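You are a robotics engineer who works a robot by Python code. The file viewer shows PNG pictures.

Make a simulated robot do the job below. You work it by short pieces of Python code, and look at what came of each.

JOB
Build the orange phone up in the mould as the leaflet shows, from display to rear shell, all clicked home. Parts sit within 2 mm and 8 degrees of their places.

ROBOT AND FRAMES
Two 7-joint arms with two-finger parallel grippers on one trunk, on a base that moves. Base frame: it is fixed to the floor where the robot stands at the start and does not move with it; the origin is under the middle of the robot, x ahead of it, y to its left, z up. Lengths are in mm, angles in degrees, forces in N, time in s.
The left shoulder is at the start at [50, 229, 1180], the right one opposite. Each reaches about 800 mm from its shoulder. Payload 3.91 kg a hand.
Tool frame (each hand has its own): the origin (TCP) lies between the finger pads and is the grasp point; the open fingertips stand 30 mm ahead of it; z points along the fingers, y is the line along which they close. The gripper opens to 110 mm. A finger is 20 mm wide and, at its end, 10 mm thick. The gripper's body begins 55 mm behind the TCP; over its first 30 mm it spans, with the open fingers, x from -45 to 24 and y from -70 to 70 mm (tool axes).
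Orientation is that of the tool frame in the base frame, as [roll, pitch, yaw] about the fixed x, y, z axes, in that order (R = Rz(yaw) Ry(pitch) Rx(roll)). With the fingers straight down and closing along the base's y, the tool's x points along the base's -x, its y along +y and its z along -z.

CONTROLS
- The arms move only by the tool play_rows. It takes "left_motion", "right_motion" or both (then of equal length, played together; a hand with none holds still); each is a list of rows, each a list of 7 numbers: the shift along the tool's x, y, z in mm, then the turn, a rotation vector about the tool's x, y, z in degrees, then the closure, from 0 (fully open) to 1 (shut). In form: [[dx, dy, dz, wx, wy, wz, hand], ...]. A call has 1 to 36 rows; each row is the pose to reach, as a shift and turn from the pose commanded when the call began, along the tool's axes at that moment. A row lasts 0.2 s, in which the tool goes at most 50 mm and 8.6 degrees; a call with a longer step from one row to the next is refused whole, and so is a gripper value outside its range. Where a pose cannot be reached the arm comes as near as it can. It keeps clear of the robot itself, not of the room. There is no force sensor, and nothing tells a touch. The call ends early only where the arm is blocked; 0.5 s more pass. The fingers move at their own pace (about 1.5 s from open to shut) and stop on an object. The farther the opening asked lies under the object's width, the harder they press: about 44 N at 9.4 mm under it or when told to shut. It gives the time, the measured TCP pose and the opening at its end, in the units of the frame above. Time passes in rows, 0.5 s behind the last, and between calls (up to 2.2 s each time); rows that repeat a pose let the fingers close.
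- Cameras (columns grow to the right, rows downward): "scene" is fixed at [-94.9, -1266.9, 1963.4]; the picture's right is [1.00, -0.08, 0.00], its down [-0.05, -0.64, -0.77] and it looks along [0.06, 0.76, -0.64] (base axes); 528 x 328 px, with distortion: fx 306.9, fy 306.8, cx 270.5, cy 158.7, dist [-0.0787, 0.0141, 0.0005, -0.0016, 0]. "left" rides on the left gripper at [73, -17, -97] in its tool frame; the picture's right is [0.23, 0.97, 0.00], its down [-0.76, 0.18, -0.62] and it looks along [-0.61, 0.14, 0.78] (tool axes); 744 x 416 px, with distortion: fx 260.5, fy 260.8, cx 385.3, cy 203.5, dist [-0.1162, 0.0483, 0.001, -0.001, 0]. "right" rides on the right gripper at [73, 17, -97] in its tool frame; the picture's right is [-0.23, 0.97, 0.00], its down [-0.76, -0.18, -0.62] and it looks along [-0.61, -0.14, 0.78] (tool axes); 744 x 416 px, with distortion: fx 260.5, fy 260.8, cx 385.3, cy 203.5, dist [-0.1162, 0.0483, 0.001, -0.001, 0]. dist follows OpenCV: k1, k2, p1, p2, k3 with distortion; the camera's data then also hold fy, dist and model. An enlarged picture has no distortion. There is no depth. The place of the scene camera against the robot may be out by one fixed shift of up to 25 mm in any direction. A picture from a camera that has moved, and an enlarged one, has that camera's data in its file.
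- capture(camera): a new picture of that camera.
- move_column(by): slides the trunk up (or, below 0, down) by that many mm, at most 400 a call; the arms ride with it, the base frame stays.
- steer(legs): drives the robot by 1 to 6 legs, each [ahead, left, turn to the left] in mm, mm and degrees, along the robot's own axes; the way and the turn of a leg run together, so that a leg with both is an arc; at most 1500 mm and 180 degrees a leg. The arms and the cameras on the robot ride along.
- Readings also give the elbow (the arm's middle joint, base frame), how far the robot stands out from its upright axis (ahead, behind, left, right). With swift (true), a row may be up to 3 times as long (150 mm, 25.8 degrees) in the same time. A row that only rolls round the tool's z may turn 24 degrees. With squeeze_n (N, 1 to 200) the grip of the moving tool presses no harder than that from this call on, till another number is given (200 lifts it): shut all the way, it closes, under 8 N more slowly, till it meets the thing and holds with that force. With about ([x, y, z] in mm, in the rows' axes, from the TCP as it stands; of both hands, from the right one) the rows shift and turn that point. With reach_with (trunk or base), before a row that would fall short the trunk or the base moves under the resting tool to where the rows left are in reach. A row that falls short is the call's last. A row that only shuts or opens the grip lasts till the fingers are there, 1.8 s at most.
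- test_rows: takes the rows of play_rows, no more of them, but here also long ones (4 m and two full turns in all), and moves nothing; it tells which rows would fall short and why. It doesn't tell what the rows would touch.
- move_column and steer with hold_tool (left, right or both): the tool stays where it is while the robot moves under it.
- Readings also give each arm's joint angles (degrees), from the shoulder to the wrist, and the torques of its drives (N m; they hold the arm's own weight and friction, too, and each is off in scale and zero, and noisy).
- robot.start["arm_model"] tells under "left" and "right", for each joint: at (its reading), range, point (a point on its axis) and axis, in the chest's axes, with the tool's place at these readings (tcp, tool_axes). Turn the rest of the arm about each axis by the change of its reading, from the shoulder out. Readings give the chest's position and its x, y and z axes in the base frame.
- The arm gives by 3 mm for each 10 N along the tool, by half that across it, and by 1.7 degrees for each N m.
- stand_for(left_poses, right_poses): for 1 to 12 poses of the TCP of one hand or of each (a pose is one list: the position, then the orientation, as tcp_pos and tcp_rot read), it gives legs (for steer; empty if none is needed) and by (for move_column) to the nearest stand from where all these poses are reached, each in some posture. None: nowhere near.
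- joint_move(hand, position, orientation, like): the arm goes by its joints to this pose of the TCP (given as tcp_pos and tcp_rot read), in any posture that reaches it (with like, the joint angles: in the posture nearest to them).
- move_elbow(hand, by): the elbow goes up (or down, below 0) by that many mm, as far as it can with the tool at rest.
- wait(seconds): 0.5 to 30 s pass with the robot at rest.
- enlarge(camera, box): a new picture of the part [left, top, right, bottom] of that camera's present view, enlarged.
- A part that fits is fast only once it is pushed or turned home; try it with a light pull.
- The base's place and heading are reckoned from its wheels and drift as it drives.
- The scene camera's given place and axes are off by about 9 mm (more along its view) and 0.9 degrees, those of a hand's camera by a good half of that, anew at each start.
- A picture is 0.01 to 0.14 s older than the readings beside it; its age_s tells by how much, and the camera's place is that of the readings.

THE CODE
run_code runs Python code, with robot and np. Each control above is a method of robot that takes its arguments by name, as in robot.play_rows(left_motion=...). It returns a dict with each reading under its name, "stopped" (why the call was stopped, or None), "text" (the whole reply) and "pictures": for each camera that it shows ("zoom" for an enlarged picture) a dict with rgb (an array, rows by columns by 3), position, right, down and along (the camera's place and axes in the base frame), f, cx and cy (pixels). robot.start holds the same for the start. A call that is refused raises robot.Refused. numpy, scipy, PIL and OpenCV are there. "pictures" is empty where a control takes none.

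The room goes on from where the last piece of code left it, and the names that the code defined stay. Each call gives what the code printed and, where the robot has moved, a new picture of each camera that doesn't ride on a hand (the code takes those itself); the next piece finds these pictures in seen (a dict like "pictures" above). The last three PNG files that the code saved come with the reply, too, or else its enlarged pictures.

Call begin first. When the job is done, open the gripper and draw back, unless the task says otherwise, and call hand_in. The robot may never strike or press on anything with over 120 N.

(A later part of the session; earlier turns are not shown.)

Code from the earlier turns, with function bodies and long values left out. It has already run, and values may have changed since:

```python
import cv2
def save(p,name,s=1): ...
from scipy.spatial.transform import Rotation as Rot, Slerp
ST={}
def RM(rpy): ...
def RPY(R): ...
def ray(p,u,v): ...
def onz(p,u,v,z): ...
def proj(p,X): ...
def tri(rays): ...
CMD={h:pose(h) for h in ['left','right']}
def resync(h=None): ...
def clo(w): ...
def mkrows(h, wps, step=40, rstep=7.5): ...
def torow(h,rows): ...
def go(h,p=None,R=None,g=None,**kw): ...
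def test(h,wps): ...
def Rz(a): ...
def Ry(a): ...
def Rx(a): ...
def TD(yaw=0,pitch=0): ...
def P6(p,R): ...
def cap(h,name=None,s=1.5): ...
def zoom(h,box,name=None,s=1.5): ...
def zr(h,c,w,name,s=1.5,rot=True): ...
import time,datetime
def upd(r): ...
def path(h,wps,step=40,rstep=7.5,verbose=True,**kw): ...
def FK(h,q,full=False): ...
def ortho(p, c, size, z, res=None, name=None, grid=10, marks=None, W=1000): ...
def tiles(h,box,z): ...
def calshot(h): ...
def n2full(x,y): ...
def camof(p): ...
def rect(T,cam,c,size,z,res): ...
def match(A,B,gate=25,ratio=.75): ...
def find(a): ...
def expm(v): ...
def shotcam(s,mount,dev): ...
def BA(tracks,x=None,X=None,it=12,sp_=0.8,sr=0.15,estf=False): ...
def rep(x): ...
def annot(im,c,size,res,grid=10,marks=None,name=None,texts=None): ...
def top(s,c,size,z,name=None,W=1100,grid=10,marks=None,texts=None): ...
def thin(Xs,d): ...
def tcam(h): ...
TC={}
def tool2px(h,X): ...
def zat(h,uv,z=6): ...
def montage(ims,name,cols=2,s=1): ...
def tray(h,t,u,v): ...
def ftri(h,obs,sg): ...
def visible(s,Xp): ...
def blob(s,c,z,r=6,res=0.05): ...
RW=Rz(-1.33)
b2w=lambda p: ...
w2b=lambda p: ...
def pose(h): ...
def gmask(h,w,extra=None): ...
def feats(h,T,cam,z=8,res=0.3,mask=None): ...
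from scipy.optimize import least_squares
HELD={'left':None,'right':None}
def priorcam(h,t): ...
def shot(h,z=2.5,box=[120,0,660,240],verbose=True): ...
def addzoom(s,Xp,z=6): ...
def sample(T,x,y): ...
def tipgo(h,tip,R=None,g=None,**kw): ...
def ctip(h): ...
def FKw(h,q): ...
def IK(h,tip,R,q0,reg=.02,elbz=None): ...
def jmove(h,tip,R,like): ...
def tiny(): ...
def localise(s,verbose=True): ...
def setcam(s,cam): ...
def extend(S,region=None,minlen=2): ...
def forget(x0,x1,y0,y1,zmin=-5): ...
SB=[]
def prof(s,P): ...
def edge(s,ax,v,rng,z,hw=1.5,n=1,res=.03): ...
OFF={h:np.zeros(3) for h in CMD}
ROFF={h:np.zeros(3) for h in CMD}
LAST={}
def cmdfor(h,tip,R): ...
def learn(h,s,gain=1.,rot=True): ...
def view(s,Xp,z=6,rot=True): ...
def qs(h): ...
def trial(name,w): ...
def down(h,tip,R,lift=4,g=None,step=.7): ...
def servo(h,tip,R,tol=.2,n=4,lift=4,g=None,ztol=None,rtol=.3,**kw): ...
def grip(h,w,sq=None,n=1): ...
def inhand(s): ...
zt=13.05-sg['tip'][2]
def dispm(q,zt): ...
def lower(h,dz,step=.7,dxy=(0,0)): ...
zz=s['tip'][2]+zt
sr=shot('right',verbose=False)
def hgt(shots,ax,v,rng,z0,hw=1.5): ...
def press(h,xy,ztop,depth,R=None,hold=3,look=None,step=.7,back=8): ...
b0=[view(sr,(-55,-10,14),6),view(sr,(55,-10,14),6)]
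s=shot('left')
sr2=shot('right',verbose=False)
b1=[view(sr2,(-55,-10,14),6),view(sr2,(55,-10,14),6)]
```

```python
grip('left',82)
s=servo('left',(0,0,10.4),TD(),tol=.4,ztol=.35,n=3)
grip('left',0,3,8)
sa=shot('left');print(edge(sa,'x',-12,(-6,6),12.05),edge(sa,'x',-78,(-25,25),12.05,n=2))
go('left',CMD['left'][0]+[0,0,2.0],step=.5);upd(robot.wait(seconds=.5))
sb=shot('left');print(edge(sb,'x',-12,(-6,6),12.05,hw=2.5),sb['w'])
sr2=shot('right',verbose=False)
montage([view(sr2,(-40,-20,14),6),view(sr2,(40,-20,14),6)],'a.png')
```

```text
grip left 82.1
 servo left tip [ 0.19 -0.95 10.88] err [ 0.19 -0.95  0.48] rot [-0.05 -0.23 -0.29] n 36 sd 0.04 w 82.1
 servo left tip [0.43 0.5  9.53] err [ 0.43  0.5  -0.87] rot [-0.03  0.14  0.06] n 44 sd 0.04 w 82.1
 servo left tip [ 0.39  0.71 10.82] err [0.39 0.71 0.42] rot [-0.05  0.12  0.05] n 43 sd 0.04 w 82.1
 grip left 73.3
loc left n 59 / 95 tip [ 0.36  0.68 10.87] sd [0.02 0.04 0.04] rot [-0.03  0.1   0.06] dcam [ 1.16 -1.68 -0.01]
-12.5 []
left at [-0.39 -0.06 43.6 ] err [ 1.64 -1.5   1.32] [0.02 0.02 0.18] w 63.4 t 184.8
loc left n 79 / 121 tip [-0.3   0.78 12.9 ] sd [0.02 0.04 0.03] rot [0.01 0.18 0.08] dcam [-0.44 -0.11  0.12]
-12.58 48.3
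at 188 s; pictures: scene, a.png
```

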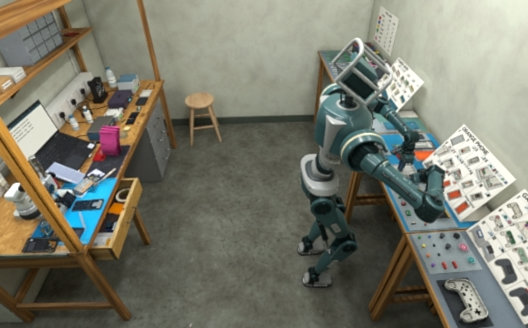

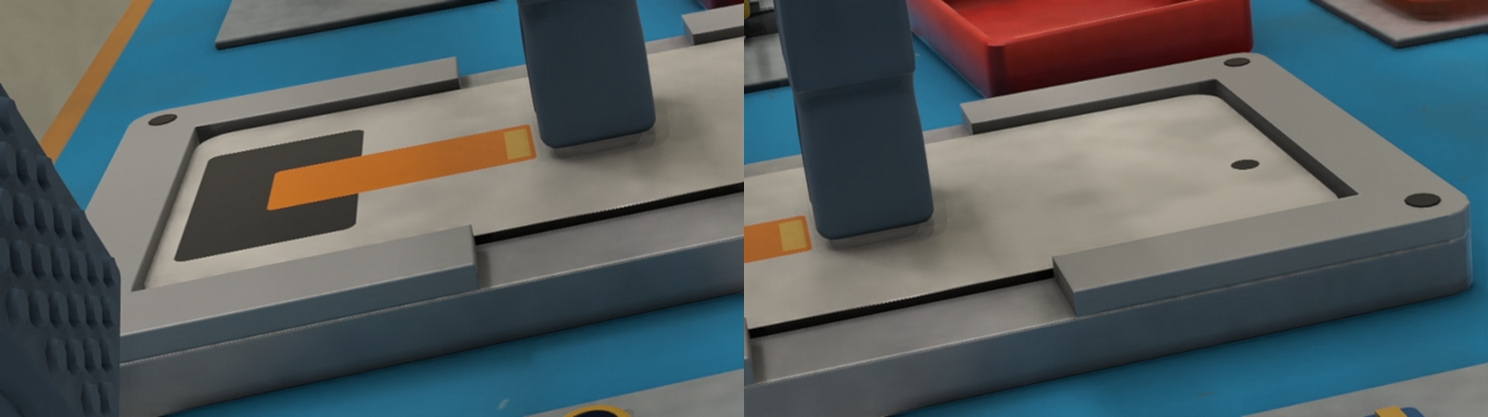

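```python
for q in (s,sa,sb): print([edge(q,'y',v,(-24,-15),12.05,hw=1.2) for v in(-36.8,36.8)],edge(q,'y',9,(-40,-20),12.05),edge(q,'y',-9,(-40,-20),12.05),edge(q,'x',-12,(-6,6),12.05))
go('left',CMD['left'][0]+[0,0,25],step=8,g=clo(86),squeeze_n=20)
montage([top(inhand(sa),(-5,0),(50,110),1.2,W=1000,grid=5)],'a.png',1)
```

```text
[-36.59, 36.63] 8.97 -9.04 -12.49
[-36.19, 37.05] 9.38 -8.64 -12.5
[-36.24, 37.02] 9.34 -8.69 -12.58
left at [-1.66 -1.19 67.4 ] err [ 0.37 -2.63  0.12] [-0.08 -0.08  0.18] w 86.4 t 189.6
at 190 s; pictures: scene, a.png
```

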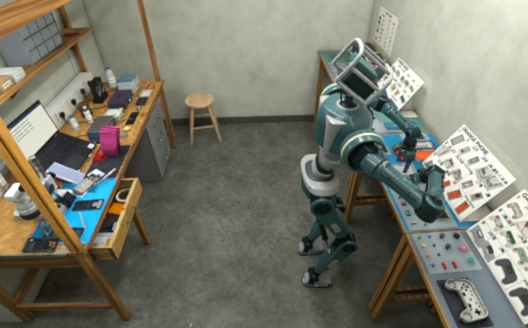

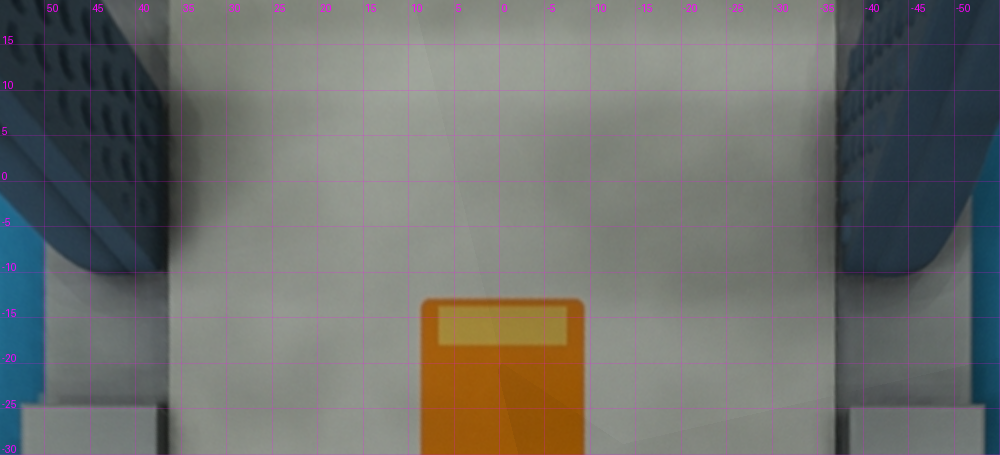

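```python
OFF['left']=np.array([1.9,-.7,.5])
down('left',(0,0.2,9.0),TD(),g=clo(82));s=shot('left')
grip('left',0,8,4)
sa=shot('left');print(edge(sa,'x',-12,(-6,6),12.05),edge(sa,'y',9,(-40,-20),12.05))
go('left',CMD['left'][0]+[0,0,2.5],step=.5);upd(robot.wait(seconds=.5))
sb=shot('left');print(edge(sb,'x',-12,(-6,6),12.05,hw=2.5),sb['w'])
sr2=shot('right',verbose=False)
montage([view(sr2,(-40,-20,14),6),view(sr2,(40,-20,14),6)],'a.png')
```

```text
loc left n 32 / 64 tip [-1.11 -0.3   9.45] sd [0.03 0.05 0.04] rot [-0.08  0.01  0.08] dcam [ 0.35 -0.65  0.47]
 grip left 73.3
loc left n 55 / 93 tip [-0.19 -0.27  9.5 ] sd [0.03 0.04 0.04] rot [-0.08  0.07  0.14] dcam [ 0.6  0.9 -0.9]
-12.55 8.44
left at [-0.78 -0.37 40.8 ] err [ 1.07 -1.23 -0.2 ] [-0.08 -0.08  0.18] w 73.1 t 195.6
loc left n 56 / 100 tip [-0.19 -0.17 11.49] sd [0.02 0.04 0.04] rot [-0.08 -0.06  0.13] dcam [-0.66 -0.64 -0.47]
-11.58 73.1
at 196 s; pictures: scene, a.png
```

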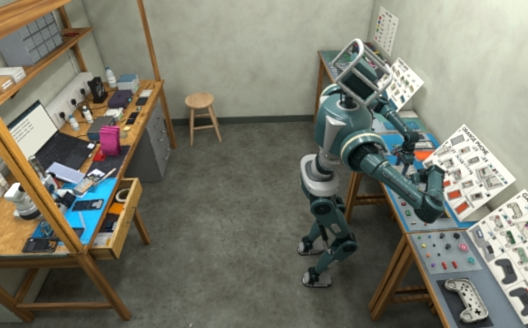

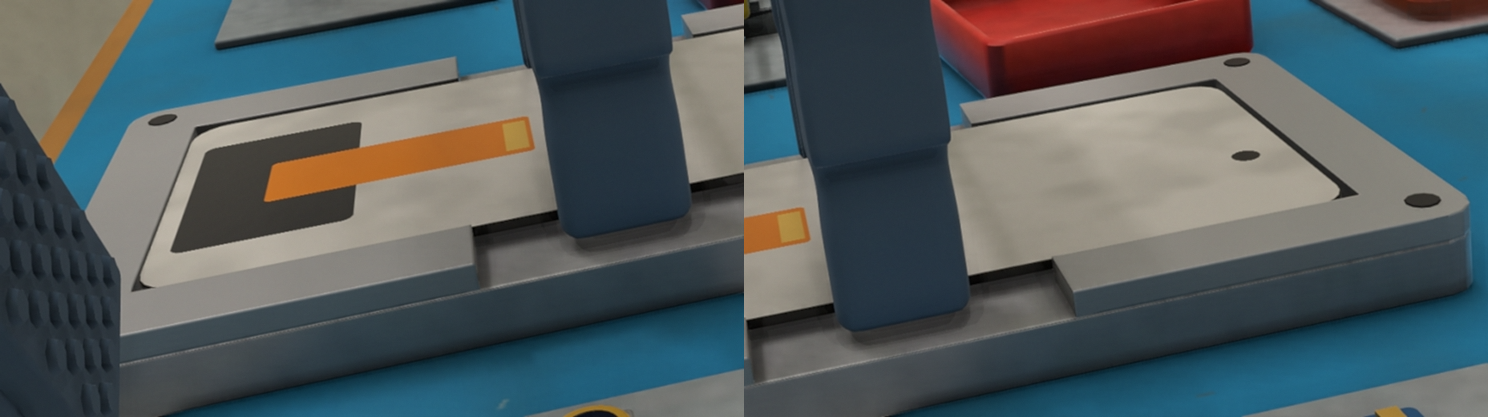

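```python
for h in TC: TC[h]=(TC[h][0]+[0,0,.5],TC[h][1])
OFF['left']=np.array([1.7,-.8,.9])
lower('left',2.3,.5,dxy=(.5,.45));grip('left',82,20)
go('left',CMD['left'][0]+[0,0,12],step=5,verbose=False)
s=shot('left');print(edge(s,'x',-12,(-6,6),12.05),edge(s,'y',9,(-40,-20),12.05))
grip('left',0,20,2)
press('left',(0,0),12.05,8.5,look=True,step=1.)
grip('left',82)
down('left',(0,0,9.7),TD());
grip('left',0,6,5)
sa=shot('left');print(edge(sa,'x',-12,(-6,6),12.05),edge(sa,'y',9,(-40,-20),12.05))
go('left',CMD['left'][0]+[0,0,2.2],step=.5);upd(robot.wait(seconds=.5))
sb=shot('left');print(edge(sb,'x',-12,(-6,6),12.05,hw=2.5),sb['w'])
sr2=shot('right',verbose=False)
montage([view(sr2,(-40,-20,14),6),view(sr2,(40,-20,14),6)],'a.png',s=.7)
```

```text
grip left 82.1
loc left n 42 / 90 tip [ 0.65 -0.97 21.37] sd [0.03 0.05 0.04] rot [-0.06 -0.04  0.15] dcam [ 0.8  -0.19 -0.87]
-12.48 8.59
 grip left 0.2
 pressed: read err [ 1.8  -2.11  9.25] tq [7.2, -1.52, 0.81, -0.12, 0.03, 0.27, -0.08]
loc left n 74 / 125 tip [ 0.66 -1.27 11.65] sd [0.02 0.04 0.03] rot [-0.1  -0.31  0.15] dcam [-0.59 -0.22 -0.24]
 give [ 0.66 -1.27  8.1 ]
 grip left 82.6
 grip left 73.6
loc left n 55 / 94 tip [ 0.89 -0.13  9.96] sd [0.02 0.05 0.04] rot [-0.06 -0.08  0.16] dcam [ 0.87  0.45 -0.63]
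-12.61 8.56
left at [-0.75 -1.87 40.4 ] err [ 0.91 -2.63 -0.6 ] [ 0.02 -0.18  0.38] w 73.6 t 218.7
loc left n 58 / 95 tip [ 0.86 -0.26 11.94] sd [0.02 0.03 0.03] rot [-0.12  0.01  0.14] dcam [ 0.31  0.67 -0.02]
-11.68 73.6
at 219 s; pictures: scene, a.png
```

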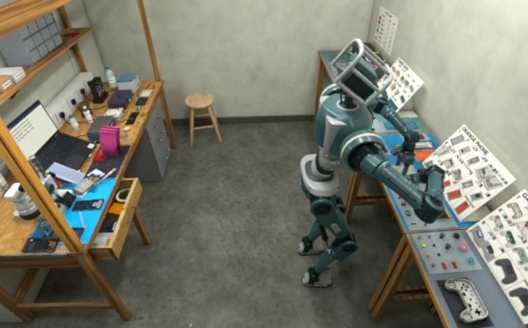

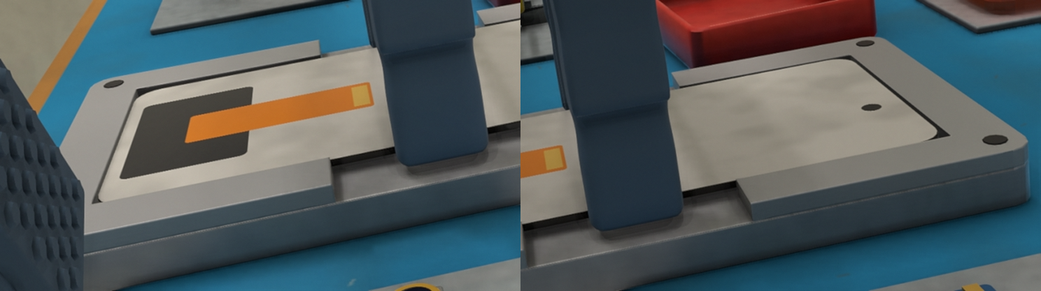

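```python
def dpos(q):
    z=12.05+max(0,q['tip'][2]-9.96)
    return np.array([edge(q,'x',-12,(-6,6),z)+12,(edge(q,'y',9,(-40,-20),z)+edge(q,'y',-9,(-40,-20),z))/2])
q=sb
for k in range(3):
    d=dpos(q);print(d,q['tip'])
    if np.abs(d).max()<.15: break
    p=CMD['left'][0]-np.r_[d,0]*1.2
    path('left',[(p,None,None,.3),(p,None,None),(p,None,None)],verbose=False);q=shot('left',verbose=False)
print(dpos(q))
lower('left',q['tip'][2]-10.0+.5,.5);q=shot('left');print(dpos(q))
grip('left',84,20)
go('left',CMD['left'][0]+[0,0,15],step=5,verbose=False)
s=shot('left');print(edge(s,'x',-12,(-6,6),12.05),edge(s,'y',9,(-40,-20),12.05),edge(s,'y',-9,(-40,-20),12.05))
montage([top(q,(225,213),(170,90),17.3,W=1000) for q in SB[3:5]],'a.png',2)
```

```text
[-0.65 -0.58] [ 0.86 -0.26 11.94]
[-0.66 -0.65] [ 0.85 -0.3  11.94]
[-0.49  0.43] [ 1.    0.76 11.69]
[0.34 0.33]
loc left n 61 / 102 tip [ 1.83 -0.28  9.98] sd [0.02 0.05 0.03] rot [-0.05 -0.02  0.16] dcam [ 0.45 -0.35  0.76]
[ 0.38 -0.59]
 grip left 84.7
loc left n 59 / 97 tip [ 2.31  0.82 24.88] sd [0.03 0.04 0.03] rot [-0.08 -0.02  0.16] dcam [-0.34 -0.21  0.08]
-11.66 8.7 -9.31
at 226 s; pictures: scene, a.png
```

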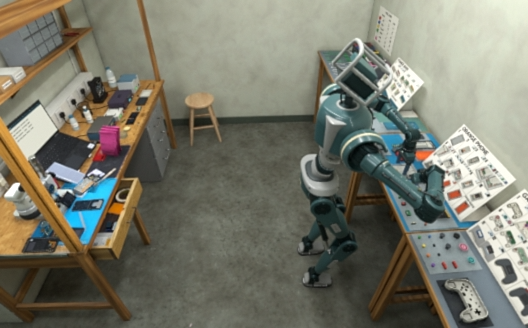

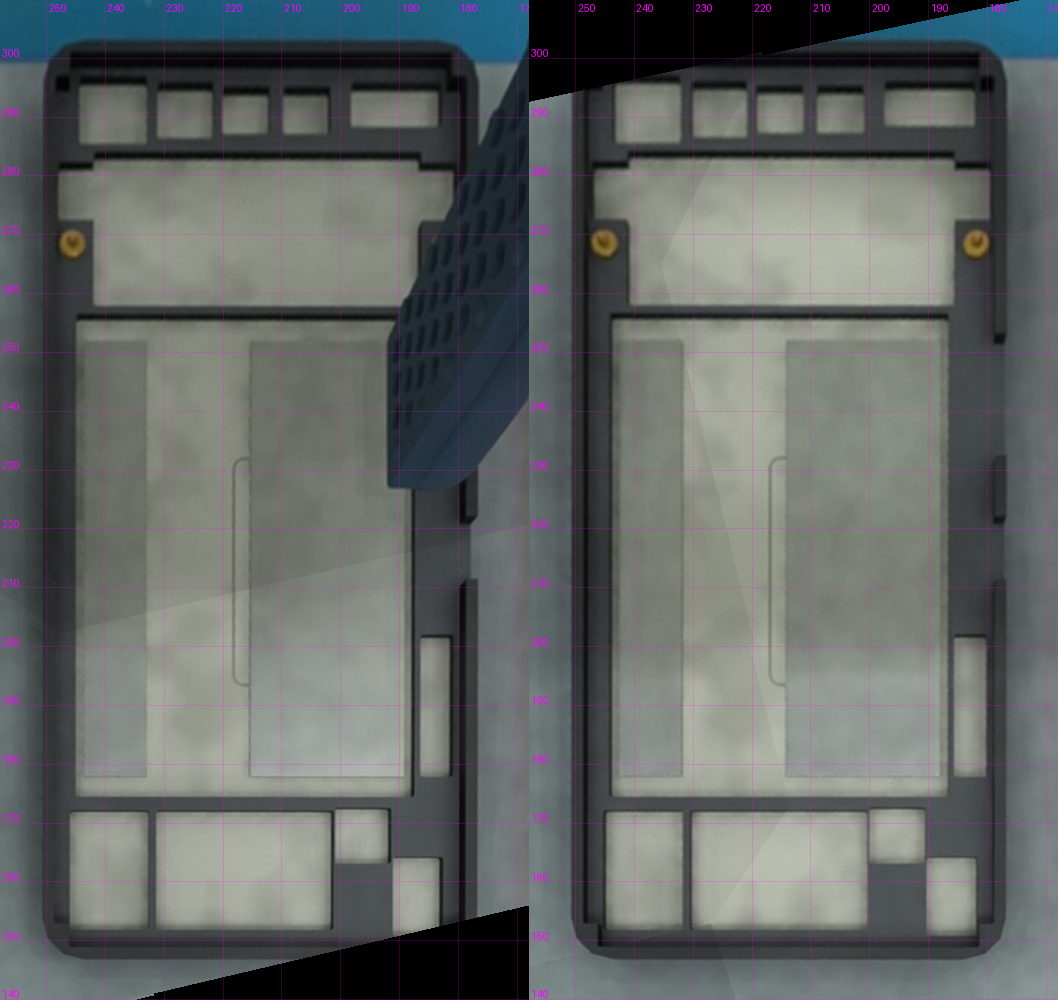

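```python
def jac(h):
    q=np.array(ST[h+'_joint angles'],float);p0,R0,_=FKw(h,q);J=[]
    for i in range(7):
        d=q.copy();d[i]+=.01;p,R,_=FKw(h,d);J.append(np.r_[(p+R@[0,0,30]-p0-R0@[0,0,30]),Rot.from_matrix(R@R0.T).as_rotvec(degrees=True)]/.01)
    return np.array(J).T
J=jac('left');print(J);print(np.linalg.pinv(J)[:,:3].T*10)
tipgo('left',(0,0,70),g=clo(84),verbose=False)
tipgo('left',(215,213.4,60),verbose=False)
OFF['left']=np.array([1.05,-.9,1.2])
down('left',(224,213.4,24),TD(),lift=15);s=shot('left');learn('left',s,1,False)
for q in (SB[3],SB[4],s):
    print('x',edge(q,'x',147,(195,230),17.3,n=3),edge(q,'x',303,(195,230),17.3,n=3),'y',[edge(q,'y',176.7,r,17.3,n=2) for r in[(160,170),(265,290)]],[edge(q,'y',250.3,r,17.3,n=2) for r in[(160,170),(265,290)]],q['cam'][0])
montage([view(s,(224,176,15),4),view(s,(224,250,15),4)][::-1],'a.png')
```

```text
[[ 5.64  3.28  2.99 -4.76 -3.77  0.7   0.  ]
 [ 0.11  7.62 -3.29 -2.42 -0.7  -3.78  0.  ]
 [ 6.15 -1.07  5.32  1.51 -0.   -0.    0.  ]
 [ 0.02  0.3  -0.89 -0.29 -0.18 -0.98 -0.  ]
 [-1.    0.01 -0.36 -0.02  0.98 -0.18 -0.  ]
 [ 0.    0.95  0.28 -0.96  0.03 -0.    1.  ]]
[[ 0.26 -0.44  0.23 -2.19  0.34  0.25 -1.74]
 [-0.01  1.79  0.03  1.22  0.04  0.15 -0.55]
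 [ 0.87  0.11  0.71  0.63  0.99 -0.96  0.27]]
loc left n 26 / 44 tip [224.34 213.33  23.67] sd [0.04 0.06 0.06] rot [ 0.15  0.06 -0.02] dcam [-0.44 -0.21 -0.32]
x [] [(301.58, 24), (303.11, 79)] y [[(176.84, -232), (177.31, 16)], [(176.6, -25), (177.17, 11)]] [[(249.0, 19), (250.83, 69)], [(250.62, 73), (251.37, -5)]] [142.45 243.65 183.34]
x [(145.69, -10), (146.86, -160), (147.35, 8)] [] y [[(175.38, -13), (176.89, -141)], [(175.88, -13), (176.72, -84)]] [[(248.9, 118), (250.83, 168)], [(248.89, 44), (250.69, 136)]] [141.75 198.38 193.77]
x [] [] y [[(175.98, -12), (176.83, -185)], [(176.64, -120), (177.27, 9)]] [[(248.87, 108), (250.75, 241)], []] [149.99 197.34 150.81]
at 235 s; pictures: scene, a.png
```

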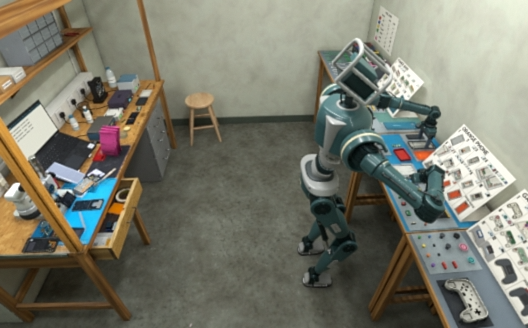

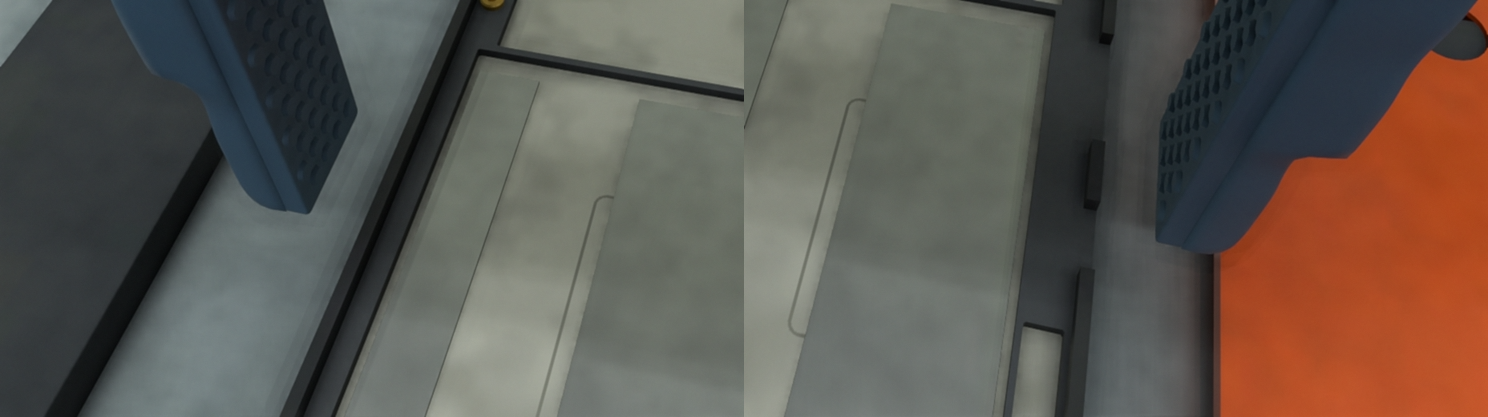

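```python
SG={}
def preload(h,delta=.4,new=False):
    J=jac(h);v=np.linalg.pinv(J)@np.array([0,0,-1,0,0,0.])
    if new or h not in SG: SG[h]=np.sign(v)
    big=np.abs(v)>.015;SG[h]=np.where(big,np.sign(v),SG[h])
    d=J@(-delta*SG[h]);return d
def come(h,tip,R,hover=6,g=None,step=.7):
    # hover: height above tip at which it is safe to move sideways
    p,Rc=cmdfor(h,tip,R);p0,R0=CMD[h];w=[]
    t=p+Rc@[0,0,30];t0=ctip(h)
    if t0[2]<t[2]+hover-.01: w.append((p0+[0,0,t[2]+hover-t0[2]],None,g,3))
    if np.linalg.norm(t0[:2]-t[:2])>8 or t0[2]>t[2]+hover+15:
        w.append((np.r_[p[:2],max(p0[2],p[2]+hover)],Rc,g,30));w.append((p+[0,0,hover+6],Rc,g,15));path(h,w,verbose=False);w=[]
    d=preload(h);d[2]=max(d[2],3);Rp=expm(np.radians(d[3:]))@Rc
    w+=[(t+[0,0,hover]+d[:3]-Rp@[0,0,30],Rp,g,6),(None,None,g),(p+[0,0,hover],Rc,g,1.5),(p,Rc,g,step if hover<8 else 1.),(p,Rc,g),(p,Rc,g)]
    path(h,w,verbose=False)
print(preload('left'),SG)
for d in [(0,0,0),(0,0,0),(.3,0,0),(0,-.3,0),(0,.4,0),(-.4,0,0),(0,0,0)]:
    t=np.array([225,213.75,22])+d;come('left',t,TD(),hover=4);s=shot('left',verbose=False)
    print(d,s['tip']-t,s['rot'],s['n'],ST['left_joint angles'])
tiny()
```

```text
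[ 0.75  0.06  5.74 -0.58 -0.09  0.54] {'left': array([-1., -1., -1., -1., -1.,  1., -1.])}
(0, 0, 0) [-0.04 -0.18  0.49] [0.13 0.06 0.13] 25 [76.6, 18.9, -80.7, 38.5, 78.1, -83.3, 18.3]
(0, 0, 0) [-0.46 -0.03  0.23] [-0.15  0.11 -0.12] 23 [77.3, 19.3, -82.9, 39.0, 80.3, -82.5, 18.4]
(0.3, 0, 0) [-0.28  0.54  0.74] [-0.05  0.07 -0.  ] 24 [77.2, 19.2, -82.5, 38.6, 79.9, -82.7, 18.2]
(0, -0.3, 0) [-0.06  0.05  0.21] [ 0.07 -0.01  0.04] 32 [77.0, 19.0, -82.2, 38.5, 79.5, -82.7, 18.3]
(0, 0.4, 0) [-0.01 -0.14  0.15] [-0.05 -0.02  0.07] 19 [76.9, 19.1, -81.7, 38.6, 79.2, -82.8, 18.2]
(-0.4, 0, 0) [-0.36 -0.18  0.25] [-0.06  0.02  0.11] 27 [76.7, 19.4, -81.3, 39.3, 78.8, -82.9, 18.6]
(0, 0, 0) [-0.09  0.1   1.38] [-0.11 -0.08  0.08] 21 [76.7, 19.3, -80.9, 39.0, 78.5, -83.1, 18.4]
at 258 s; pictures: scene, a.png
```

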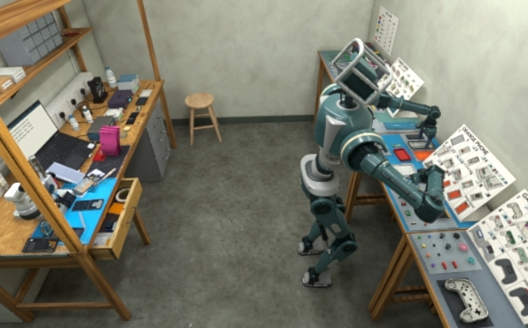

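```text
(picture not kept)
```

```python
def servo(h,tip,R,tol=.2,n=5,hover=4,g=None,ztol=None,rtol=.3,**kw):
    tip=np.array(tip,float)
    for k in range(n):
        come(h,tip,R,hover,g);s=shot(h,verbose=False,**kw);e=s['tip']-tip;er=Rot.from_matrix(s['tool'][1]@R.T).as_rotvec(degrees=True)
        print(' servo',h,'tip',s['tip'],'err',e,'rot',er,'n',s['n'],'sd %.2f'%s['sd'].max(),'w',s['w'])
        LAST[h]=s
        if s['n']<8 or s['sd'].max()>.4: print('poor fix');return s
        ok=np.all(np.abs(e[:2])<tol) and abs(e[2])<(ztol or 1.5*np.max(tol)) and np.abs(er).max()<rtol
        gain=.4 if ok else (.9 if k==0 else .6)
        learn(h,s,gain,rot=False)
        ROFF[h]=ROFF[h]+(.5 if np.abs(er).max()>.15 else 0)*np.radians(er)
        if ok: break
    return s
OFF['left']+=[-.2,0,.4]
s=servo('left',(225,213.75,11.7),TD(),tol=.45,ztol=.4,n=4)
grip('left',0,20,3)
HELD['left']=((-85,85),(-38,38),(23,30));forget(140,310,174,253,8)
sg=shot('left');zt=17.3-sg['tip'][2]
def frm(q):
    q=inhand(q);print('hand x',edge(q,'x',-78,(-10,25),zt,n=2),'y',[edge(q,'y',v,r,zt,hw=.8) for v in(-37,37) for r in[(-60,-50),(-28,-18)]],'batt',edge(q,'x',31.3,(-20,20),zt-3,n=2),edge(q,'x',-50.5,(-20,20),zt-3,n=2))
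frm(sg)
go('left',CMD['left'][0]+[0,0,8],step=2,verbose=False);go('left',CMD['left'][0]+[0,0,35],step=10,verbose=False)
s=shot('left');frm(s)
montage([top(inhand(q),(-10,0),(160,100),zt,W=700) for q in (sg,s)],'a.png')
```

```text
servo left tip [224.89 213.53  11.91] err [-0.11 -0.22  0.21] rot [-0.14 -0.16  0.05] n 24 sd 0.07 w 84.7
 grip left 73.6
loc left n 13 / 16 tip [224.73 213.58  12.14] sd [0.04 0.15 0.17] rot [-0.13 -0.15  0.14] dcam [ 0.16 -0.34  0.07]
hand x [(-79.46, 25), (-77.93, -277)] y [-37.14, -37.21, 37.01, 36.89] batt [(30.81, -24), (32.28, -178)] [(-49.74, 249), (-49.09, 58)]
loc left n 20 / 28 tip [224.9  213.63  55.3 ] sd [0.07 0.16 0.14] rot [-0.04 -0.09  0.08] dcam [ 0.34  0.29 -0.71]
hand x [(-79.45, 40), (-77.92, -531)] y [-37.12, -37.2, 37.0, 36.88] batt [(30.78, -29), (32.28, -211)] [(-49.74, 262), (-49.09, 62)]
at 265 s; pictures: scene, a.png
```

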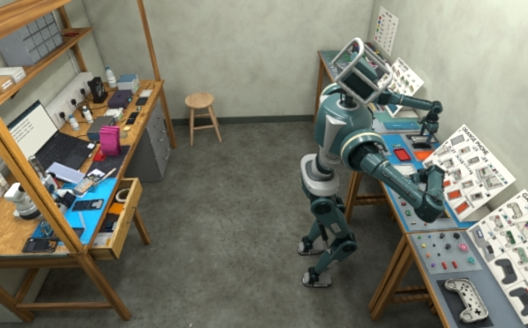

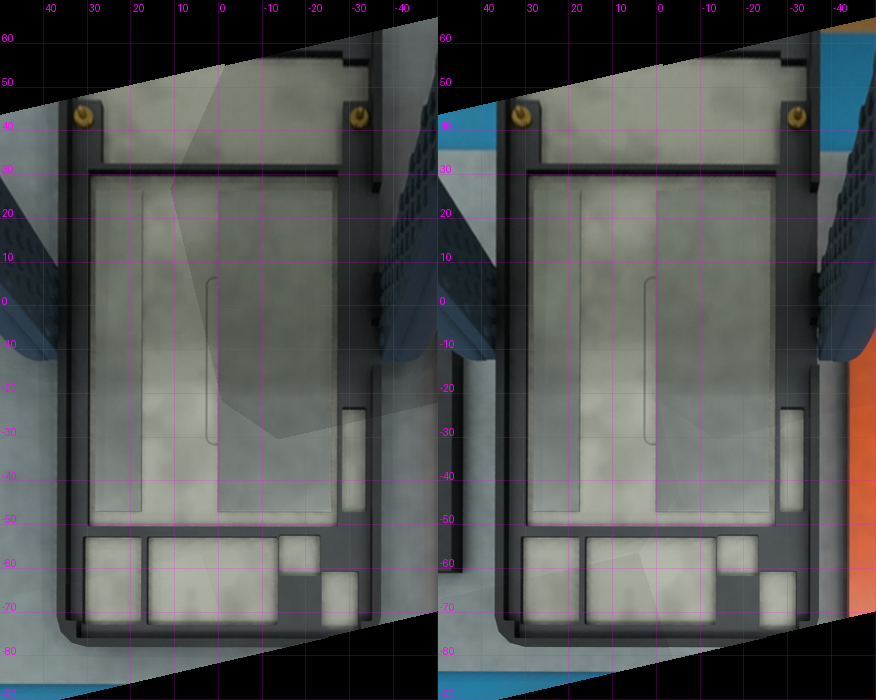

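```python
tipgo('left',(150,180,70),step=25,verbose=False)
tipgo('left',(-2,0,50),step=25,verbose=False)
OFF['left']=np.array([1.6,-.6,.6]);SG.pop('left')
Rd=Rz(.18)@Ry(-.15)@Rx(-.13)@TD()
s=servo('left',(-.1,.23,16.6),Rd,tol=.2,n=6,ztol=.5,rtol=.2)
sr=shot('right',verbose=False);zz=s['tip'][2]+zt
montage([view(sr,(-55,-10,14),5),view(sr,(55,-10,14),5)],'a.png')
print('side',edge(sr,'x',-78,(-25,25),zz,n=3),edge(sr,'x',78,(-25,25),zz,n=3))
```

```text
servo left tip [ 0.7   0.09 17.01] err [ 0.8  -0.14  0.41] rot [ 0.27  0.39 -0.05] n 57 sd 0.04 w 73.5
 servo left tip [-0.18 -0.84 16.26] err [-0.08 -1.07 -0.34] rot [ 0.25 -0.07 -0.09] n 57 sd 0.04 w 73.5
 servo left tip [-0.71 -0.25 16.63] err [-0.61 -0.48  0.03] rot [-0.27 -0.04  0.39] n 59 sd 0.04 w 73.5
 servo left tip [-0.21  0.98 16.51] err [-0.11  0.75 -0.09] rot [ 0.26 -0.12 -0.12] n 65 sd 0.05 w 73.5
 servo left tip [ 0.9   0.18 16.06] err [ 1.   -0.05 -0.54] rot [-0.25 -0.03 -0.07] n 57 sd 0.04 w 73.5
 servo left tip [-0.65  0.12 17.17] err [-0.55 -0.11  0.57] rot [ 0.31 -0.11 -0.06] n 68 sd 0.04 w 73.5
side [(-78.85, 33), (-78.34, -342), (-76.55, -57)] [(77.21, -16), (77.79, 204), (78.43, -14)]
at 289 s; pictures: scene, a.png
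```

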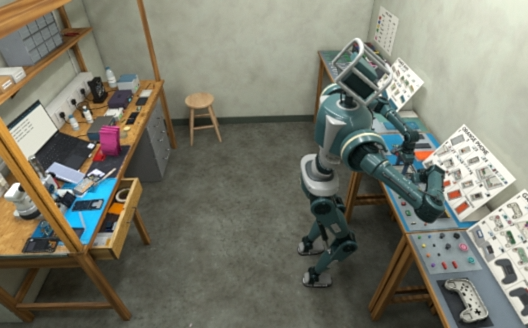

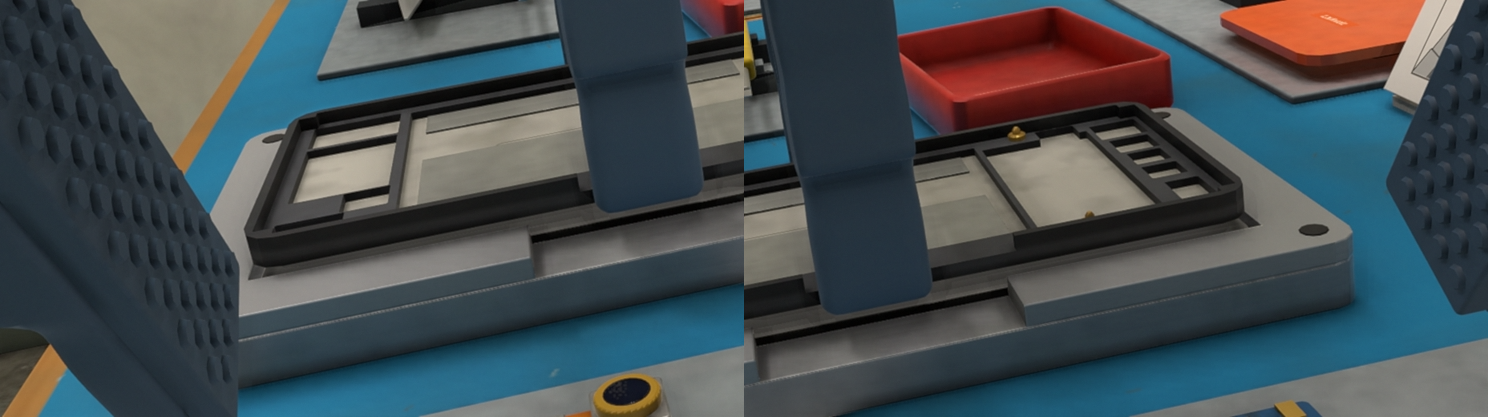

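```python
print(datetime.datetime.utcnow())
h='left';go(h,CMD[h][0]+[0,0,5],step=2,verbose=False)
s=shot(h,verbose=False);c0=ctip(h);t0=s['tip']
for d in [(0,.3,0)]*8+[(0,-.3,0)]*8:
    p=CMD[h][0]+d;path(h,[(p,None,None)]*3,verbose=False);s=shot(h,verbose=False)
    print(ctip(h)-c0,s['tip']-t0,s['rot'],pose(h)[0]-CMD[h][0],np.array(ST[h+'_joint angles']),ST['time'])
tiny();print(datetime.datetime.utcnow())
```

```text
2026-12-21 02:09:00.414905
[0.  0.3 0. ] [0.02 0.83 0.57] [ 0.15 -0.26  0.12] [ 1.07 -1.3   1.61] [ 71.3  19.9 -88.1 101.   71.6 -89.1  79.9] 291.0
[0.  0.6 0. ] [-0.1  0.7  0.3] [ 0.13 -0.23  0.11] [ 0.97 -1.7   1.41] [ 71.3  19.9 -88.1 101.   71.6 -89.1  79.9] 291.7
[0.  0.9 0. ] [-0.08  0.68  0.3 ] [ 0.13 -0.25  0.1 ] [ 0.97 -2.    1.41] [ 71.3  19.9 -88.1 101.   71.6 -89.1  79.9] 292.4
[0.  1.2 0. ] [-0.06  0.68  0.34] [ 0.15 -0.24  0.12] [ 0.97 -2.3   1.41] [ 71.3  19.9 -88.1 101.   71.6 -89.1  79.9] 293.1
[0.  1.5 0. ] [0.   1.73 0.24] [ 0.15 -0.27  0.12] [ 1.74 -1.38  0.21] [ 71.3  20.  -88.1 101.1  71.5 -89.1  79.9] 293.8
[0.  1.8 0. ] [0.01 1.71 0.2 ] [ 0.13 -0.2   0.11] [ 1.74 -1.68  0.21] [ 71.3  20.  -88.1 101.1  71.5 -89.1  79.9] 294.5
[0.  2.1 0. ] [0.02 2.67 0.1 ] [ 0.13 -0.34  0.1 ] [ 0.54 -1.81  0.21] [ 71.2  20.2 -88.1 101.2  71.5 -89.   79.8] 295.2
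[0.  2.4 0. ] [0.07 2.77 0.04] [ 0.12 -0.28  0.1 ] [ 0.54 -2.01  0.21] [ 71.2  20.2 -88.1 101.2  71.5 -89.   79.8] 295.9
[0.  2.1 0. ] [0.07 2.67 0.1 ] [ 0.16 -0.26  0.13] [ 0.54 -1.81  0.21] [ 71.2  20.2 -88.1 101.2  71.5 -89.   79.8] 296.6
[0.  1.8 0. ] [0.05 1.72 0.03] [ 0.16 -0.25  0.13] [ 2.55 -2.06  1.11] [ 71.2  20.  -88.1 101.1  71.5 -89.1  79.9] 297.3
[0.  1.5 0. ] [ 0.02  1.7  -0.02] [ 0.13 -0.22  0.1 ] [ 2.45 -1.87  1.11] [ 71.2  20.  -88.1 101.1  71.5 -89.1  79.9] 298.0
[0.  1.2 0. ] [ 1.04  1.64 -0.14] [ 0.15 -0.27  0.12] [ 2.36 -1.67  0.41] [ 71.2  20.  -88.1 100.9  71.5 -89.   79.7] 298.7
[0.  0.9 0. ] [ 0.42  1.01 -0.28] [ 0.2  -0.22  0.07] [ 0.87 -1.9   0.11] [ 71.9  19.9 -88.9 100.9  72.  -88.4  80. ] 299.4
[0.  0.6 0. ] [ 0.63  1.08 -0.13] [ 0.14 -0.2   0.12] [ 1.07 -1.6   0.21] [ 71.9  19.9 -88.9 100.9  72.  -88.4  80. ] 300.1
[0.  0.3 0. ] [ 0.55  0.12 -0.3 ] [ 0.13 -0.22  0.11] [ 2.38 -1.97  0.41] [ 71.9  19.7 -88.9 100.8  72.  -88.4  80.1] 300.8
[ 0. -0.  0.] [ 0.5   0.1  -0.29] [ 0.14 -0.22  0.11] [ 2.38 -1.67  0.41] [ 71.9  19.7 -88.9 100.8  72.  -88.4  80. ] 301.5
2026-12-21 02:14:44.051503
at 302 s; pictures: scene, a.png
```

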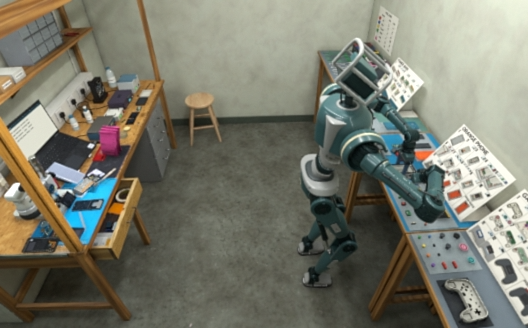

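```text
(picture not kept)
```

```python
def sweep(h,dp=None,dr=None,n=24):
    out=[];prev=np.array(ST[h+'_tcp_pos']+ST[h+'_tcp_rot'])
    for k in range(n):
        p,R=CMD[h]
        if dp is not None: p=p+RW.T@np.array(dp)
        if dr is not None: R=expm(RW.T@np.radians(dr))@R
        path(h,[(p,R,None)]*3,verbose=False)
        cur=np.array(ST[h+'_tcp_pos']+ST[h+'_tcp_rot']);d=cur-prev;d[3:]=(d[3:]+180)%360-180;prev=cur
        if np.abs(d[:3]).max()>.25 or np.abs(d[3:]).max()>.15: print('  k',k,'cmd',w2b(p),RPY(RW@R),'jump',d,ST[h+'_joint angles'])
t0=time.time()
for dp in [(.1,0,0),(-.1,0,0),(0,.1,0),(0,-.1,0)]:
    print(dp);sweep('left',dp=dp)
print(time.time()-t0);tiny()
```

```text
(0.1, 0, 0)
  k 2 cmd [ 692.15 -106.88  901.59] [-179.89    0.05  178.55] jump [-1.5 -0.2  1.   0.   0.   0. ] [71.9, 19.8, -88.9, 101.0, 72.0, -88.5, 80.2]
  k 4 cmd [ 692.35 -106.88  901.59] [-179.89    0.05  178.55] jump [ 0.8 -0.1 -2.5  0.   0.   0. ] [71.8, 19.8, -88.9, 101.0, 71.9, -88.4, 80.2]
  k 5 cmd [ 692.45 -106.88  901.59] [-179.89    0.05  178.55] jump [ 0.3 -0.5  1.4  0.   0.   0. ] [71.9, 19.8, -88.8, 100.8, 72.0, -88.5, 80.0]
  k 12 cmd [ 693.15 -106.88  901.59] [-179.89    0.05  178.55] jump [-0.3  0.7 -1.   0.   0.   0. ] [71.9, 19.7, -88.8, 100.6, 72.0, -88.5, 79.9]
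  k 13 cmd [ 693.25 -106.88  901.59] [-179.89    0.05  178.55] jump [2.6 0.4 2.7 0.  0.  0. ] [72.0, 19.7, -88.7, 100.6, 72.1, -88.6, 79.9]
  k 15 cmd [ 693.45 -106.88  901.59] [-179.89    0.05  178.55] jump [-0.8 -0.9 -1.6  0.   0.   0. ] [72.0, 19.7, -88.7, 100.5, 72.1, -88.5, 79.8]
  k 17 cmd [ 693.65 -106.88  901.59] [-179.89    0.05  178.55] jump [0.3 0.9 0.  0.  0.  0. ] [71.9, 19.7, -88.8, 100.4, 72.0, -88.5, 79.7]
  k 18 cmd [ 693.75 -106.88  901.59] [-179.89    0.05  178.55] jump [ 0.1 -0.1  0.3  0.   0.   0. ] [71.9, 19.7, -88.8, 100.4, 72.0, -88.5, 79.7]
(-0.1, 0, 0)
  k 1 cmd [ 694.05 -106.88  901.59] [-179.89    0.05  178.55] jump [-0.3 -1.4  1.1  0.   0.   0. ] [72.0, 19.5, -88.7, 100.4, 72.1, -88.6, 79.8]
  k 2 cmd [ 693.95 -106.88  901.59] [-179.89    0.05  178.55] jump [ 0.5  1.2 -1.1  0.   0.   0. ] [71.9, 19.7, -88.8, 100.4, 72.0, -88.5, 79.7]
  k 9 cmd [ 693.25 -106.88  901.59] [-179.89    0.05  178.55] jump [-0.1 -1.8  1.   0.   0.   0. ] [71.9, 19.5, -88.7, 100.4, 72.1, -88.6, 79.8]
  k 12 cmd [ 692.95 -106.88  901.59] [-179.89    0.05  178.55] jump [-0.8 -0.8 -0.3  0.   0.   0. ] [71.9, 19.6, -88.7, 100.6, 72.0, -88.6, 80.0]
  k 14 cmd [ 692.75 -106.88  901.59] [-179.89    0.05  178.55] jump [-0.5  2.   0.8  0.   0.   0. ] [71.9, 19.8, -88.7, 100.7, 72.0, -88.6, 79.9]
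  k 18 cmd [ 692.35 -106.88  901.59] [-179.89    0.05  178.55] jump [ 0.   0.5 -0.6  0.   0.   0. ] [71.8, 19.8, -88.7, 100.9, 72.0, -88.6, 80.0]
  k 19 cmd [ 692.25 -106.88  901.59] [-179.89    0.05  178.55] jump [-0.6 -0.6 -1.1  0.   0.   0. ] [71.8, 19.8, -88.7, 100.7, 72.0, -88.6, 79.9]
  k 21 cmd [ 692.05 -106.88  901.59] [-179.89    0.05  178.55] jump [0.4 1.3 0.  0.  0.  0. ] [71.8, 19.8, -88.7, 100.9, 71.9, -88.6, 80.0]
  k 23 cmd [ 691.85 -106.88  901.59] [-179.89    0.05  178.55] jump [-1.  -2.2  0.6  0.   0.   0. ] [71.8, 19.7, -88.7, 100.8, 71.9, -88.6, 80.1]
(0, 0.1, 0)
  k 2 cmd [ 691.85 -106.58  901.59] [-179.89    0.05  178.55] jump [ 1.   0.8 -0.9  0.   0.   0. ] [71.8, 19.9, -88.7, 100.9, 71.9, -88.6, 80.0]
  k 7 cmd [ 691.85 -106.08  901.59] [-179.89    0.05  178.55] jump [-2.8  0.2  0.4  0.   0.   0. ] [71.7, 19.9, -88.8, 101.1, 71.9, -88.6, 80.2]
  k 11 cmd [ 691.85 -105.68  901.59] [-179.89    0.05  178.55] jump [ 1.6 -0.6  0.   0.   0.   0. ] [71.7, 19.9, -88.7, 100.9, 71.9, -88.6, 80.0]
  k 16 cmd [ 691.85 -105.18  901.59] [-179.89    0.05  178.55] jump [1.3 1.5 0.1 0.  0.  0. ] [71.7, 20.0, -88.7, 101.0, 71.9, -88.5, 79.9]
  k 18 cmd [ 691.85 -104.98  901.59] [-179.89    0.05  178.55] jump [-0.5  0.  -0.2  0.   0.   0. ] [71.7, 20.0, -88.7, 101.1, 71.8, -88.6, 80.0]
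  k 21 cmd [ 691.85 -104.68  901.59] [-179.89    0.05  178.55] jump [0.2 0.8 0.3 0.  0.  0. ] [71.7, 20.2, -88.6, 101.2, 71.9, -88.6, 80.0]
(0, -0.1, 0)
  k 5 cmd [ 691.85 -105.08  901.59] [-179.89    0.05  178.55] jump [-0.2  0.2 -0.7  0.   0.   0. ] [71.6, 20.0, -88.7, 101.0, 71.8, -88.6, 80.0]
  k 12 cmd [ 691.85 -105.78  901.59] [-179.89    0.05  178.55] jump [-0.4 -0.1  0.2  0.   0.   0. ] [71.6, 19.8, -88.7, 100.9, 71.8, -88.6, 80.0]
  k 13 cmd [ 691.85 -105.88  901.59] [-179.89    0.05  178.55] jump [-1.  -0.6 -0.5  0.   0.   0. ] [71.7, 19.8, -88.6, 101.0, 71.9, -88.7, 80.1]
  k 21 cmd [ 691.85 -106.68  901.59] [-179.89    0.05  178.55] jump [ 0.6 -1.1  0.5  0.   0.   0. ] [71.7, 19.7, -88.6, 100.9, 71.8, -88.7, 80.1]
95.84898853302002
at 369 s; pictures: scene, a.png
```

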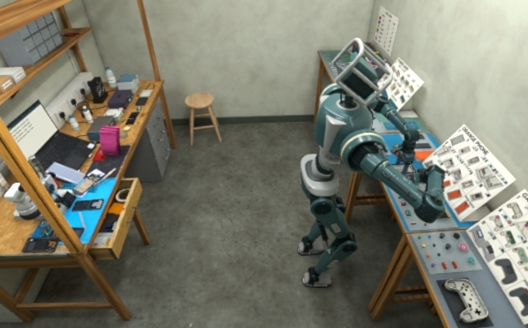

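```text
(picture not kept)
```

```python
QB=[140,0,605,260]
def mkref(s):
    t=zoom(s['h'],QB);Xm=np.unique(np.round(s['inl'],3),axis=0);Pc=(Xm-s['cam'][0])@s['cam'][1];uv=Pc[:,:2]/Pc[:,2:]*t['f']+[t['cx'],t['cy']]
    k=(uv[:,0]>15)&(uv[:,0]<729)&(uv[:,1]>15)&(uv[:,1]<400)
    return dict(h=s['h'],g=gray(t),X=Xm[k],uv=uv[k].astype('float32'),cam=s['cam'])
def gray(t):
    g=cv2.cvtColor(np.asarray(t['rgb']).astype('uint8'),cv2.COLOR_RGB2GRAY).astype('float32');g=(g-cv2.GaussianBlur(g,(0,0),8))/g.mean()*200+128;return np.clip(g,0,255).astype('uint8')
def quick(ref):
    t=zoom(ref['h'],QB);uv,st,er=cv2.calcOpticalFlowPyrLK(ref['g'],gray(t),ref['uv'],None,winSize=(15,15),maxLevel=3)
    k=st.ravel()>0;ob=(uv[k]-[t['cx'],t['cy']])/t['f'];Xm=ref['X'][k];o0,C0=ref['cam']
    f=lambda v:((lambda Pc:Pc[:,:2]/Pc[:,2:])((Xm-o0-v[:3])@(expm(v[3:])@C0))-ob).ravel()*t['f']
    v=least_squares(f,np.zeros(6),loss='soft_l1',f_scale=.3).x;v=least_squares(f,v,loss='cauchy',f_scale=.1).x
    s=dict(h=ref['h']);setcam(s,(o0+v[:3],expm(v[3:])@C0));return s
s=shot('left');ref=mkref(s);print(len(ref['X']))
t0=time.time();h='left'
for dp in [(.15,0,0)]*14+[(-.15,0,0)]*14+[(0,0,.2)]*10:
    p,R=CMD[h];path(h,[(p+RW.T@np.array(dp),R,None)]*3,verbose=False);q=quick(ref)
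    print(w2b(CMD[h][0]),w2b(q['tool'][0]),q['rot'],ST['left_joint angles'][:4],ST['chest position'],ST['robot x, y, heading'])
print(time.time()-t0);tiny()
```

```text
loc left n 60 / 107 tip [-0.63  0.14 21.86] sd [0.03 0.04 0.04] rot [ 0.17 -0.23  0.13] dcam [ 0.01  0.37 -0.19]
55
[ 692.   -106.88  901.59] [ 693.62 -108.42  902.27] [ 0.17 -0.24  0.13] [71.7, 19.7, -88.6, 100.9] [294.1, -130.0, 1199.6] [296.3, -130.0, -0.3]
[ 692.15 -106.88  901.59] [ 693.6  -108.43  902.26] [ 0.18 -0.24  0.13] [71.7, 19.7, -88.6, 100.9] [294.1, -130.0, 1199.6] [296.3, -130.0, -0.3]
[ 692.3  -106.88  901.59] [ 693.61 -108.41  902.27] [ 0.17 -0.24  0.13] [71.7, 19.7, -88.6, 100.9] [294.1, -130.0, 1199.6] [296.3, -130.0, -0.3]
[ 692.45 -106.88  901.59] [ 693.63 -108.4   902.26] [ 0.17 -0.24  0.13] [71.7, 19.7, -88.6, 100.9] [294.1, -130.0, 1199.6] [296.3, -130.0, -0.3]
[ 692.6  -106.88  901.59] [ 693.6  -108.4   902.25] [ 0.16 -0.26  0.12] [71.7, 19.7, -88.6, 100.9] [294.1, -130.0, 1199.6] [296.3, -130.0, -0.3]
[ 692.75 -106.88  901.59] [ 693.63 -108.41  902.26] [ 0.17 -0.23  0.13] [71.7, 19.7, -88.6, 100.9] [294.1, -130.0, 1199.6] [296.3, -130.0, -0.3]
[ 692.9  -106.88  901.59] [ 694.62 -108.47  902.15] [ 0.15 -0.24  0.13] [71.7, 19.7, -88.6, 100.7] [294.1, -130.0, 1199.6] [296.3, -130.0, -0.3]
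[ 693.05 -106.88  901.59] [ 694.59 -108.52  902.15] [ 0.16 -0.25  0.12] [71.7, 19.7, -88.6, 100.7] [294.1, -130.0, 1199.6] [296.3, -130.0, -0.3]
[ 693.2  -106.88  901.59] [ 694.61 -108.49  902.13] [ 0.16 -0.23  0.13] [71.7, 19.7, -88.6, 100.7] [294.1, -130.0, 1199.6] [296.3, -130.0, -0.3]
[ 693.35 -106.88  901.59] [ 694.62 -108.47  902.14] [ 0.16 -0.24  0.13] [71.7, 19.7, -88.6, 100.7] [294.1, -130.0, 1199.6] [296.3, -130.0, -0.3]
[ 693.5  -106.88  901.59] [ 695.65 -108.61  902.03] [ 0.19 -0.27  0.15] [71.7, 19.6, -88.6, 100.4] [294.1, -130.0, 1199.6] [296.3, -130.0, -0.3]
[ 693.65 -106.88  901.59] [ 695.61 -108.64  902.04] [ 0.18 -0.28  0.12] [71.7, 19.6, -88.6, 100.4] [294.1, -130.0, 1199.6] [296.3, -130.0, -0.3]
[ 693.8  -106.88  901.59] [ 695.59 -108.59  902.01] [ 0.19 -0.29  0.13] [71.7, 19.6, -88.6, 100.4] [294.1, -130.0, 1199.6] [296.3, -130.0, -0.3]
[ 693.95 -106.88  901.59] [ 695.62 -108.59  902.03] [ 0.19 -0.27  0.14] [71.7, 19.6, -88.6, 100.4] [294.1, -130.0, 1199.6] [296.3, -130.0, -0.3]
[ 693.8  -106.88  901.59] [ 695.61 -108.6   902.02] [ 0.2  -0.28  0.14] [71.7, 19.6, -88.6, 100.4] [294.1, -130.0, 1199.6] [296.3, -130.0, -0.3]
[ 693.65 -106.88  901.59] [ 695.56 -108.58  902.01] [ 0.19 -0.32  0.13] [71.7, 19.6, -88.6, 100.4] [294.1, -130.0, 1199.6] [296.3, -130.0, -0.3]
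[ 693.5  -106.88  901.59] [ 694.67 -108.47  902.97] [ 0.15 -0.2   0.13] [71.7, 19.7, -88.5, 100.7] [294.1, -130.0, 1199.6] [296.2, -130.0, -0.3]
[ 693.35 -106.88  901.59] [ 694.74 -108.46  902.97] [ 0.17 -0.18  0.14] [71.7, 19.7, -88.5, 100.7] [294.1, -130.0, 1199.6] [296.3, -130.0, -0.3]
[ 693.2  -106.88  901.59] [ 694.66 -108.49  902.94] [ 0.18 -0.21  0.14] [71.7, 19.7, -88.5, 100.7] [294.1, -130.0, 1199.6] [296.3, -130.0, -0.3]
[ 693.05 -106.88  901.59] [ 694.59 -108.42  901.69] [ 0.18 -0.27  0.13] [71.6, 19.7, -88.6, 100.6] [294.1, -130.0, 1199.6] [296.3, -130.0, -0.3]
[ 692.9  -106.88  901.59] [ 694.65 -108.52  902.69] [ 0.15 -0.17  0.13] [71.7, 19.7, -88.5, 100.7] [294.1, -130.0, 1199.6] [296.3, -130.0, -0.3]
[ 692.75 -106.88  901.59] [ 694.71 -108.4   902.64] [ 0.16 -0.17  0.13] [71.7, 19.7, -88.5, 100.7] [294.1, -130.0, 1199.6] [296.3, -130.0, -0.3]
[ 692.6  -106.88  901.59] [ 694.71 -108.42  902.63] [ 0.16 -0.12  0.14] [71.7, 19.7, -88.5, 100.7] [294.1, -130.0, 1199.6] [296.3, -130.0, -0.3]
[ 692.45 -106.88  901.59] [ 693.66 -108.34  902.5 ] [ 0.16 -0.18  0.12] [71.6, 19.8, -88.6, 100.9] [294.1, -130.0, 1199.6] [296.3, -130.0, -0.3]
[ 692.3  -106.88  901.59] [ 693.65 -108.25  902.47] [ 0.16 -0.19  0.13] [71.6, 19.8, -88.6, 100.9] [294.1, -130.0, 1199.6] [296.3, -130.0, -0.3]
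[ 692.15 -106.88  901.59] [ 693.69 -108.27  902.51] [ 0.15 -0.18  0.13] [71.6, 19.8, -88.6, 100.9] [294.1, -130.0, 1199.6] [296.3, -130.0, -0.3]
[ 692.   -106.88  901.59] [ 693.68 -108.33  902.53] [ 0.16 -0.17  0.13] [71.6, 19.8, -88.6, 100.9] [294.1, -130.0, 1199.6] [296.3, -130.0, -0.3]
[ 691.85 -106.88  901.59] [ 693.67 -108.3   902.5 ] [ 0.15 -0.19  0.12] [71.6, 19.8, -88.6, 100.9] [294.1, -130.0, 1199.6] [296.3, -130.0, -0.3]
[ 691.85 -106.88  901.79] [ 693.67 -108.3   902.51] [ 0.16 -0.18  0.13] [71.6, 19.8, -88.6, 100.9] [294.1, -130.0, 1199.6] [296.3, -130.0, -0.3]
[ 691.85 -106.88  901.99] [ 693.68 -108.32  902.51] [ 0.16 -0.17  0.13] [71.6, 19.8, -88.6, 100.9] [294.1, -130.0, 1199.6] [296.3, -130.0, -0.3]
[ 691.85 -106.88  902.19] [ 693.65 -108.29  902.5 ] [ 0.15 -0.21  0.13] [71.6, 19.8, -88.6, 100.9] [294.1, -130.0, 1199.6] [296.3, -130.0, -0.3]
[ 691.85 -106.88  902.39] [ 693.67 -108.31  902.5 ] [ 0.16 -0.18  0.13] [71.6, 19.8, -88.6, 100.9] [294.1, -130.0, 1199.6] [296.3, -130.0, -0.3]
[ 691.85 -106.88  902.59] [ 693.6  -108.38  903.44] [ 0.18 -0.27  0.13] [71.7, 19.8, -88.5, 101.0] [294.1, -130.0, 1199.6] [296.2, -130.0, -0.3]
[ 691.85 -106.88  902.79] [ 693.65 -108.28  903.42] [ 0.18 -0.26  0.14] [71.7, 19.8, -88.5, 101.0] [294.1, -130.0, 1199.6] [296.3, -130.0, -0.3]
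[ 691.85 -106.88  902.99] [ 693.65 -108.29  903.37] [ 0.17 -0.24  0.13] [71.7, 19.8, -88.5, 101.0] [294.1, -130.0, 1199.6] [296.3, -130.0, -0.3]
[ 691.85 -106.88  903.19] [ 693.67 -108.32  904.3 ] [ 0.15 -0.25  0.12] [71.8, 19.8, -88.4, 101.0] [294.1, -130.0, 1199.6] [296.2, -130.0, -0.3]
[ 691.85 -106.88  903.39] [ 693.69 -108.22  904.27] [ 0.16 -0.26  0.13] [71.8, 19.8, -88.4, 101.0] [294.1, -130.0, 1199.6] [296.3, -130.0, -0.3]
[ 691.85 -106.88  903.59] [ 693.7  -108.2   904.26] [ 0.14 -0.2   0.12] [71.8, 19.8, -88.4, 101.0] [294.1, -130.0, 1199.6] [296.3, -130.0, -0.3]
86.0080840587616
at 396 s; pictures: scene, a.png
```

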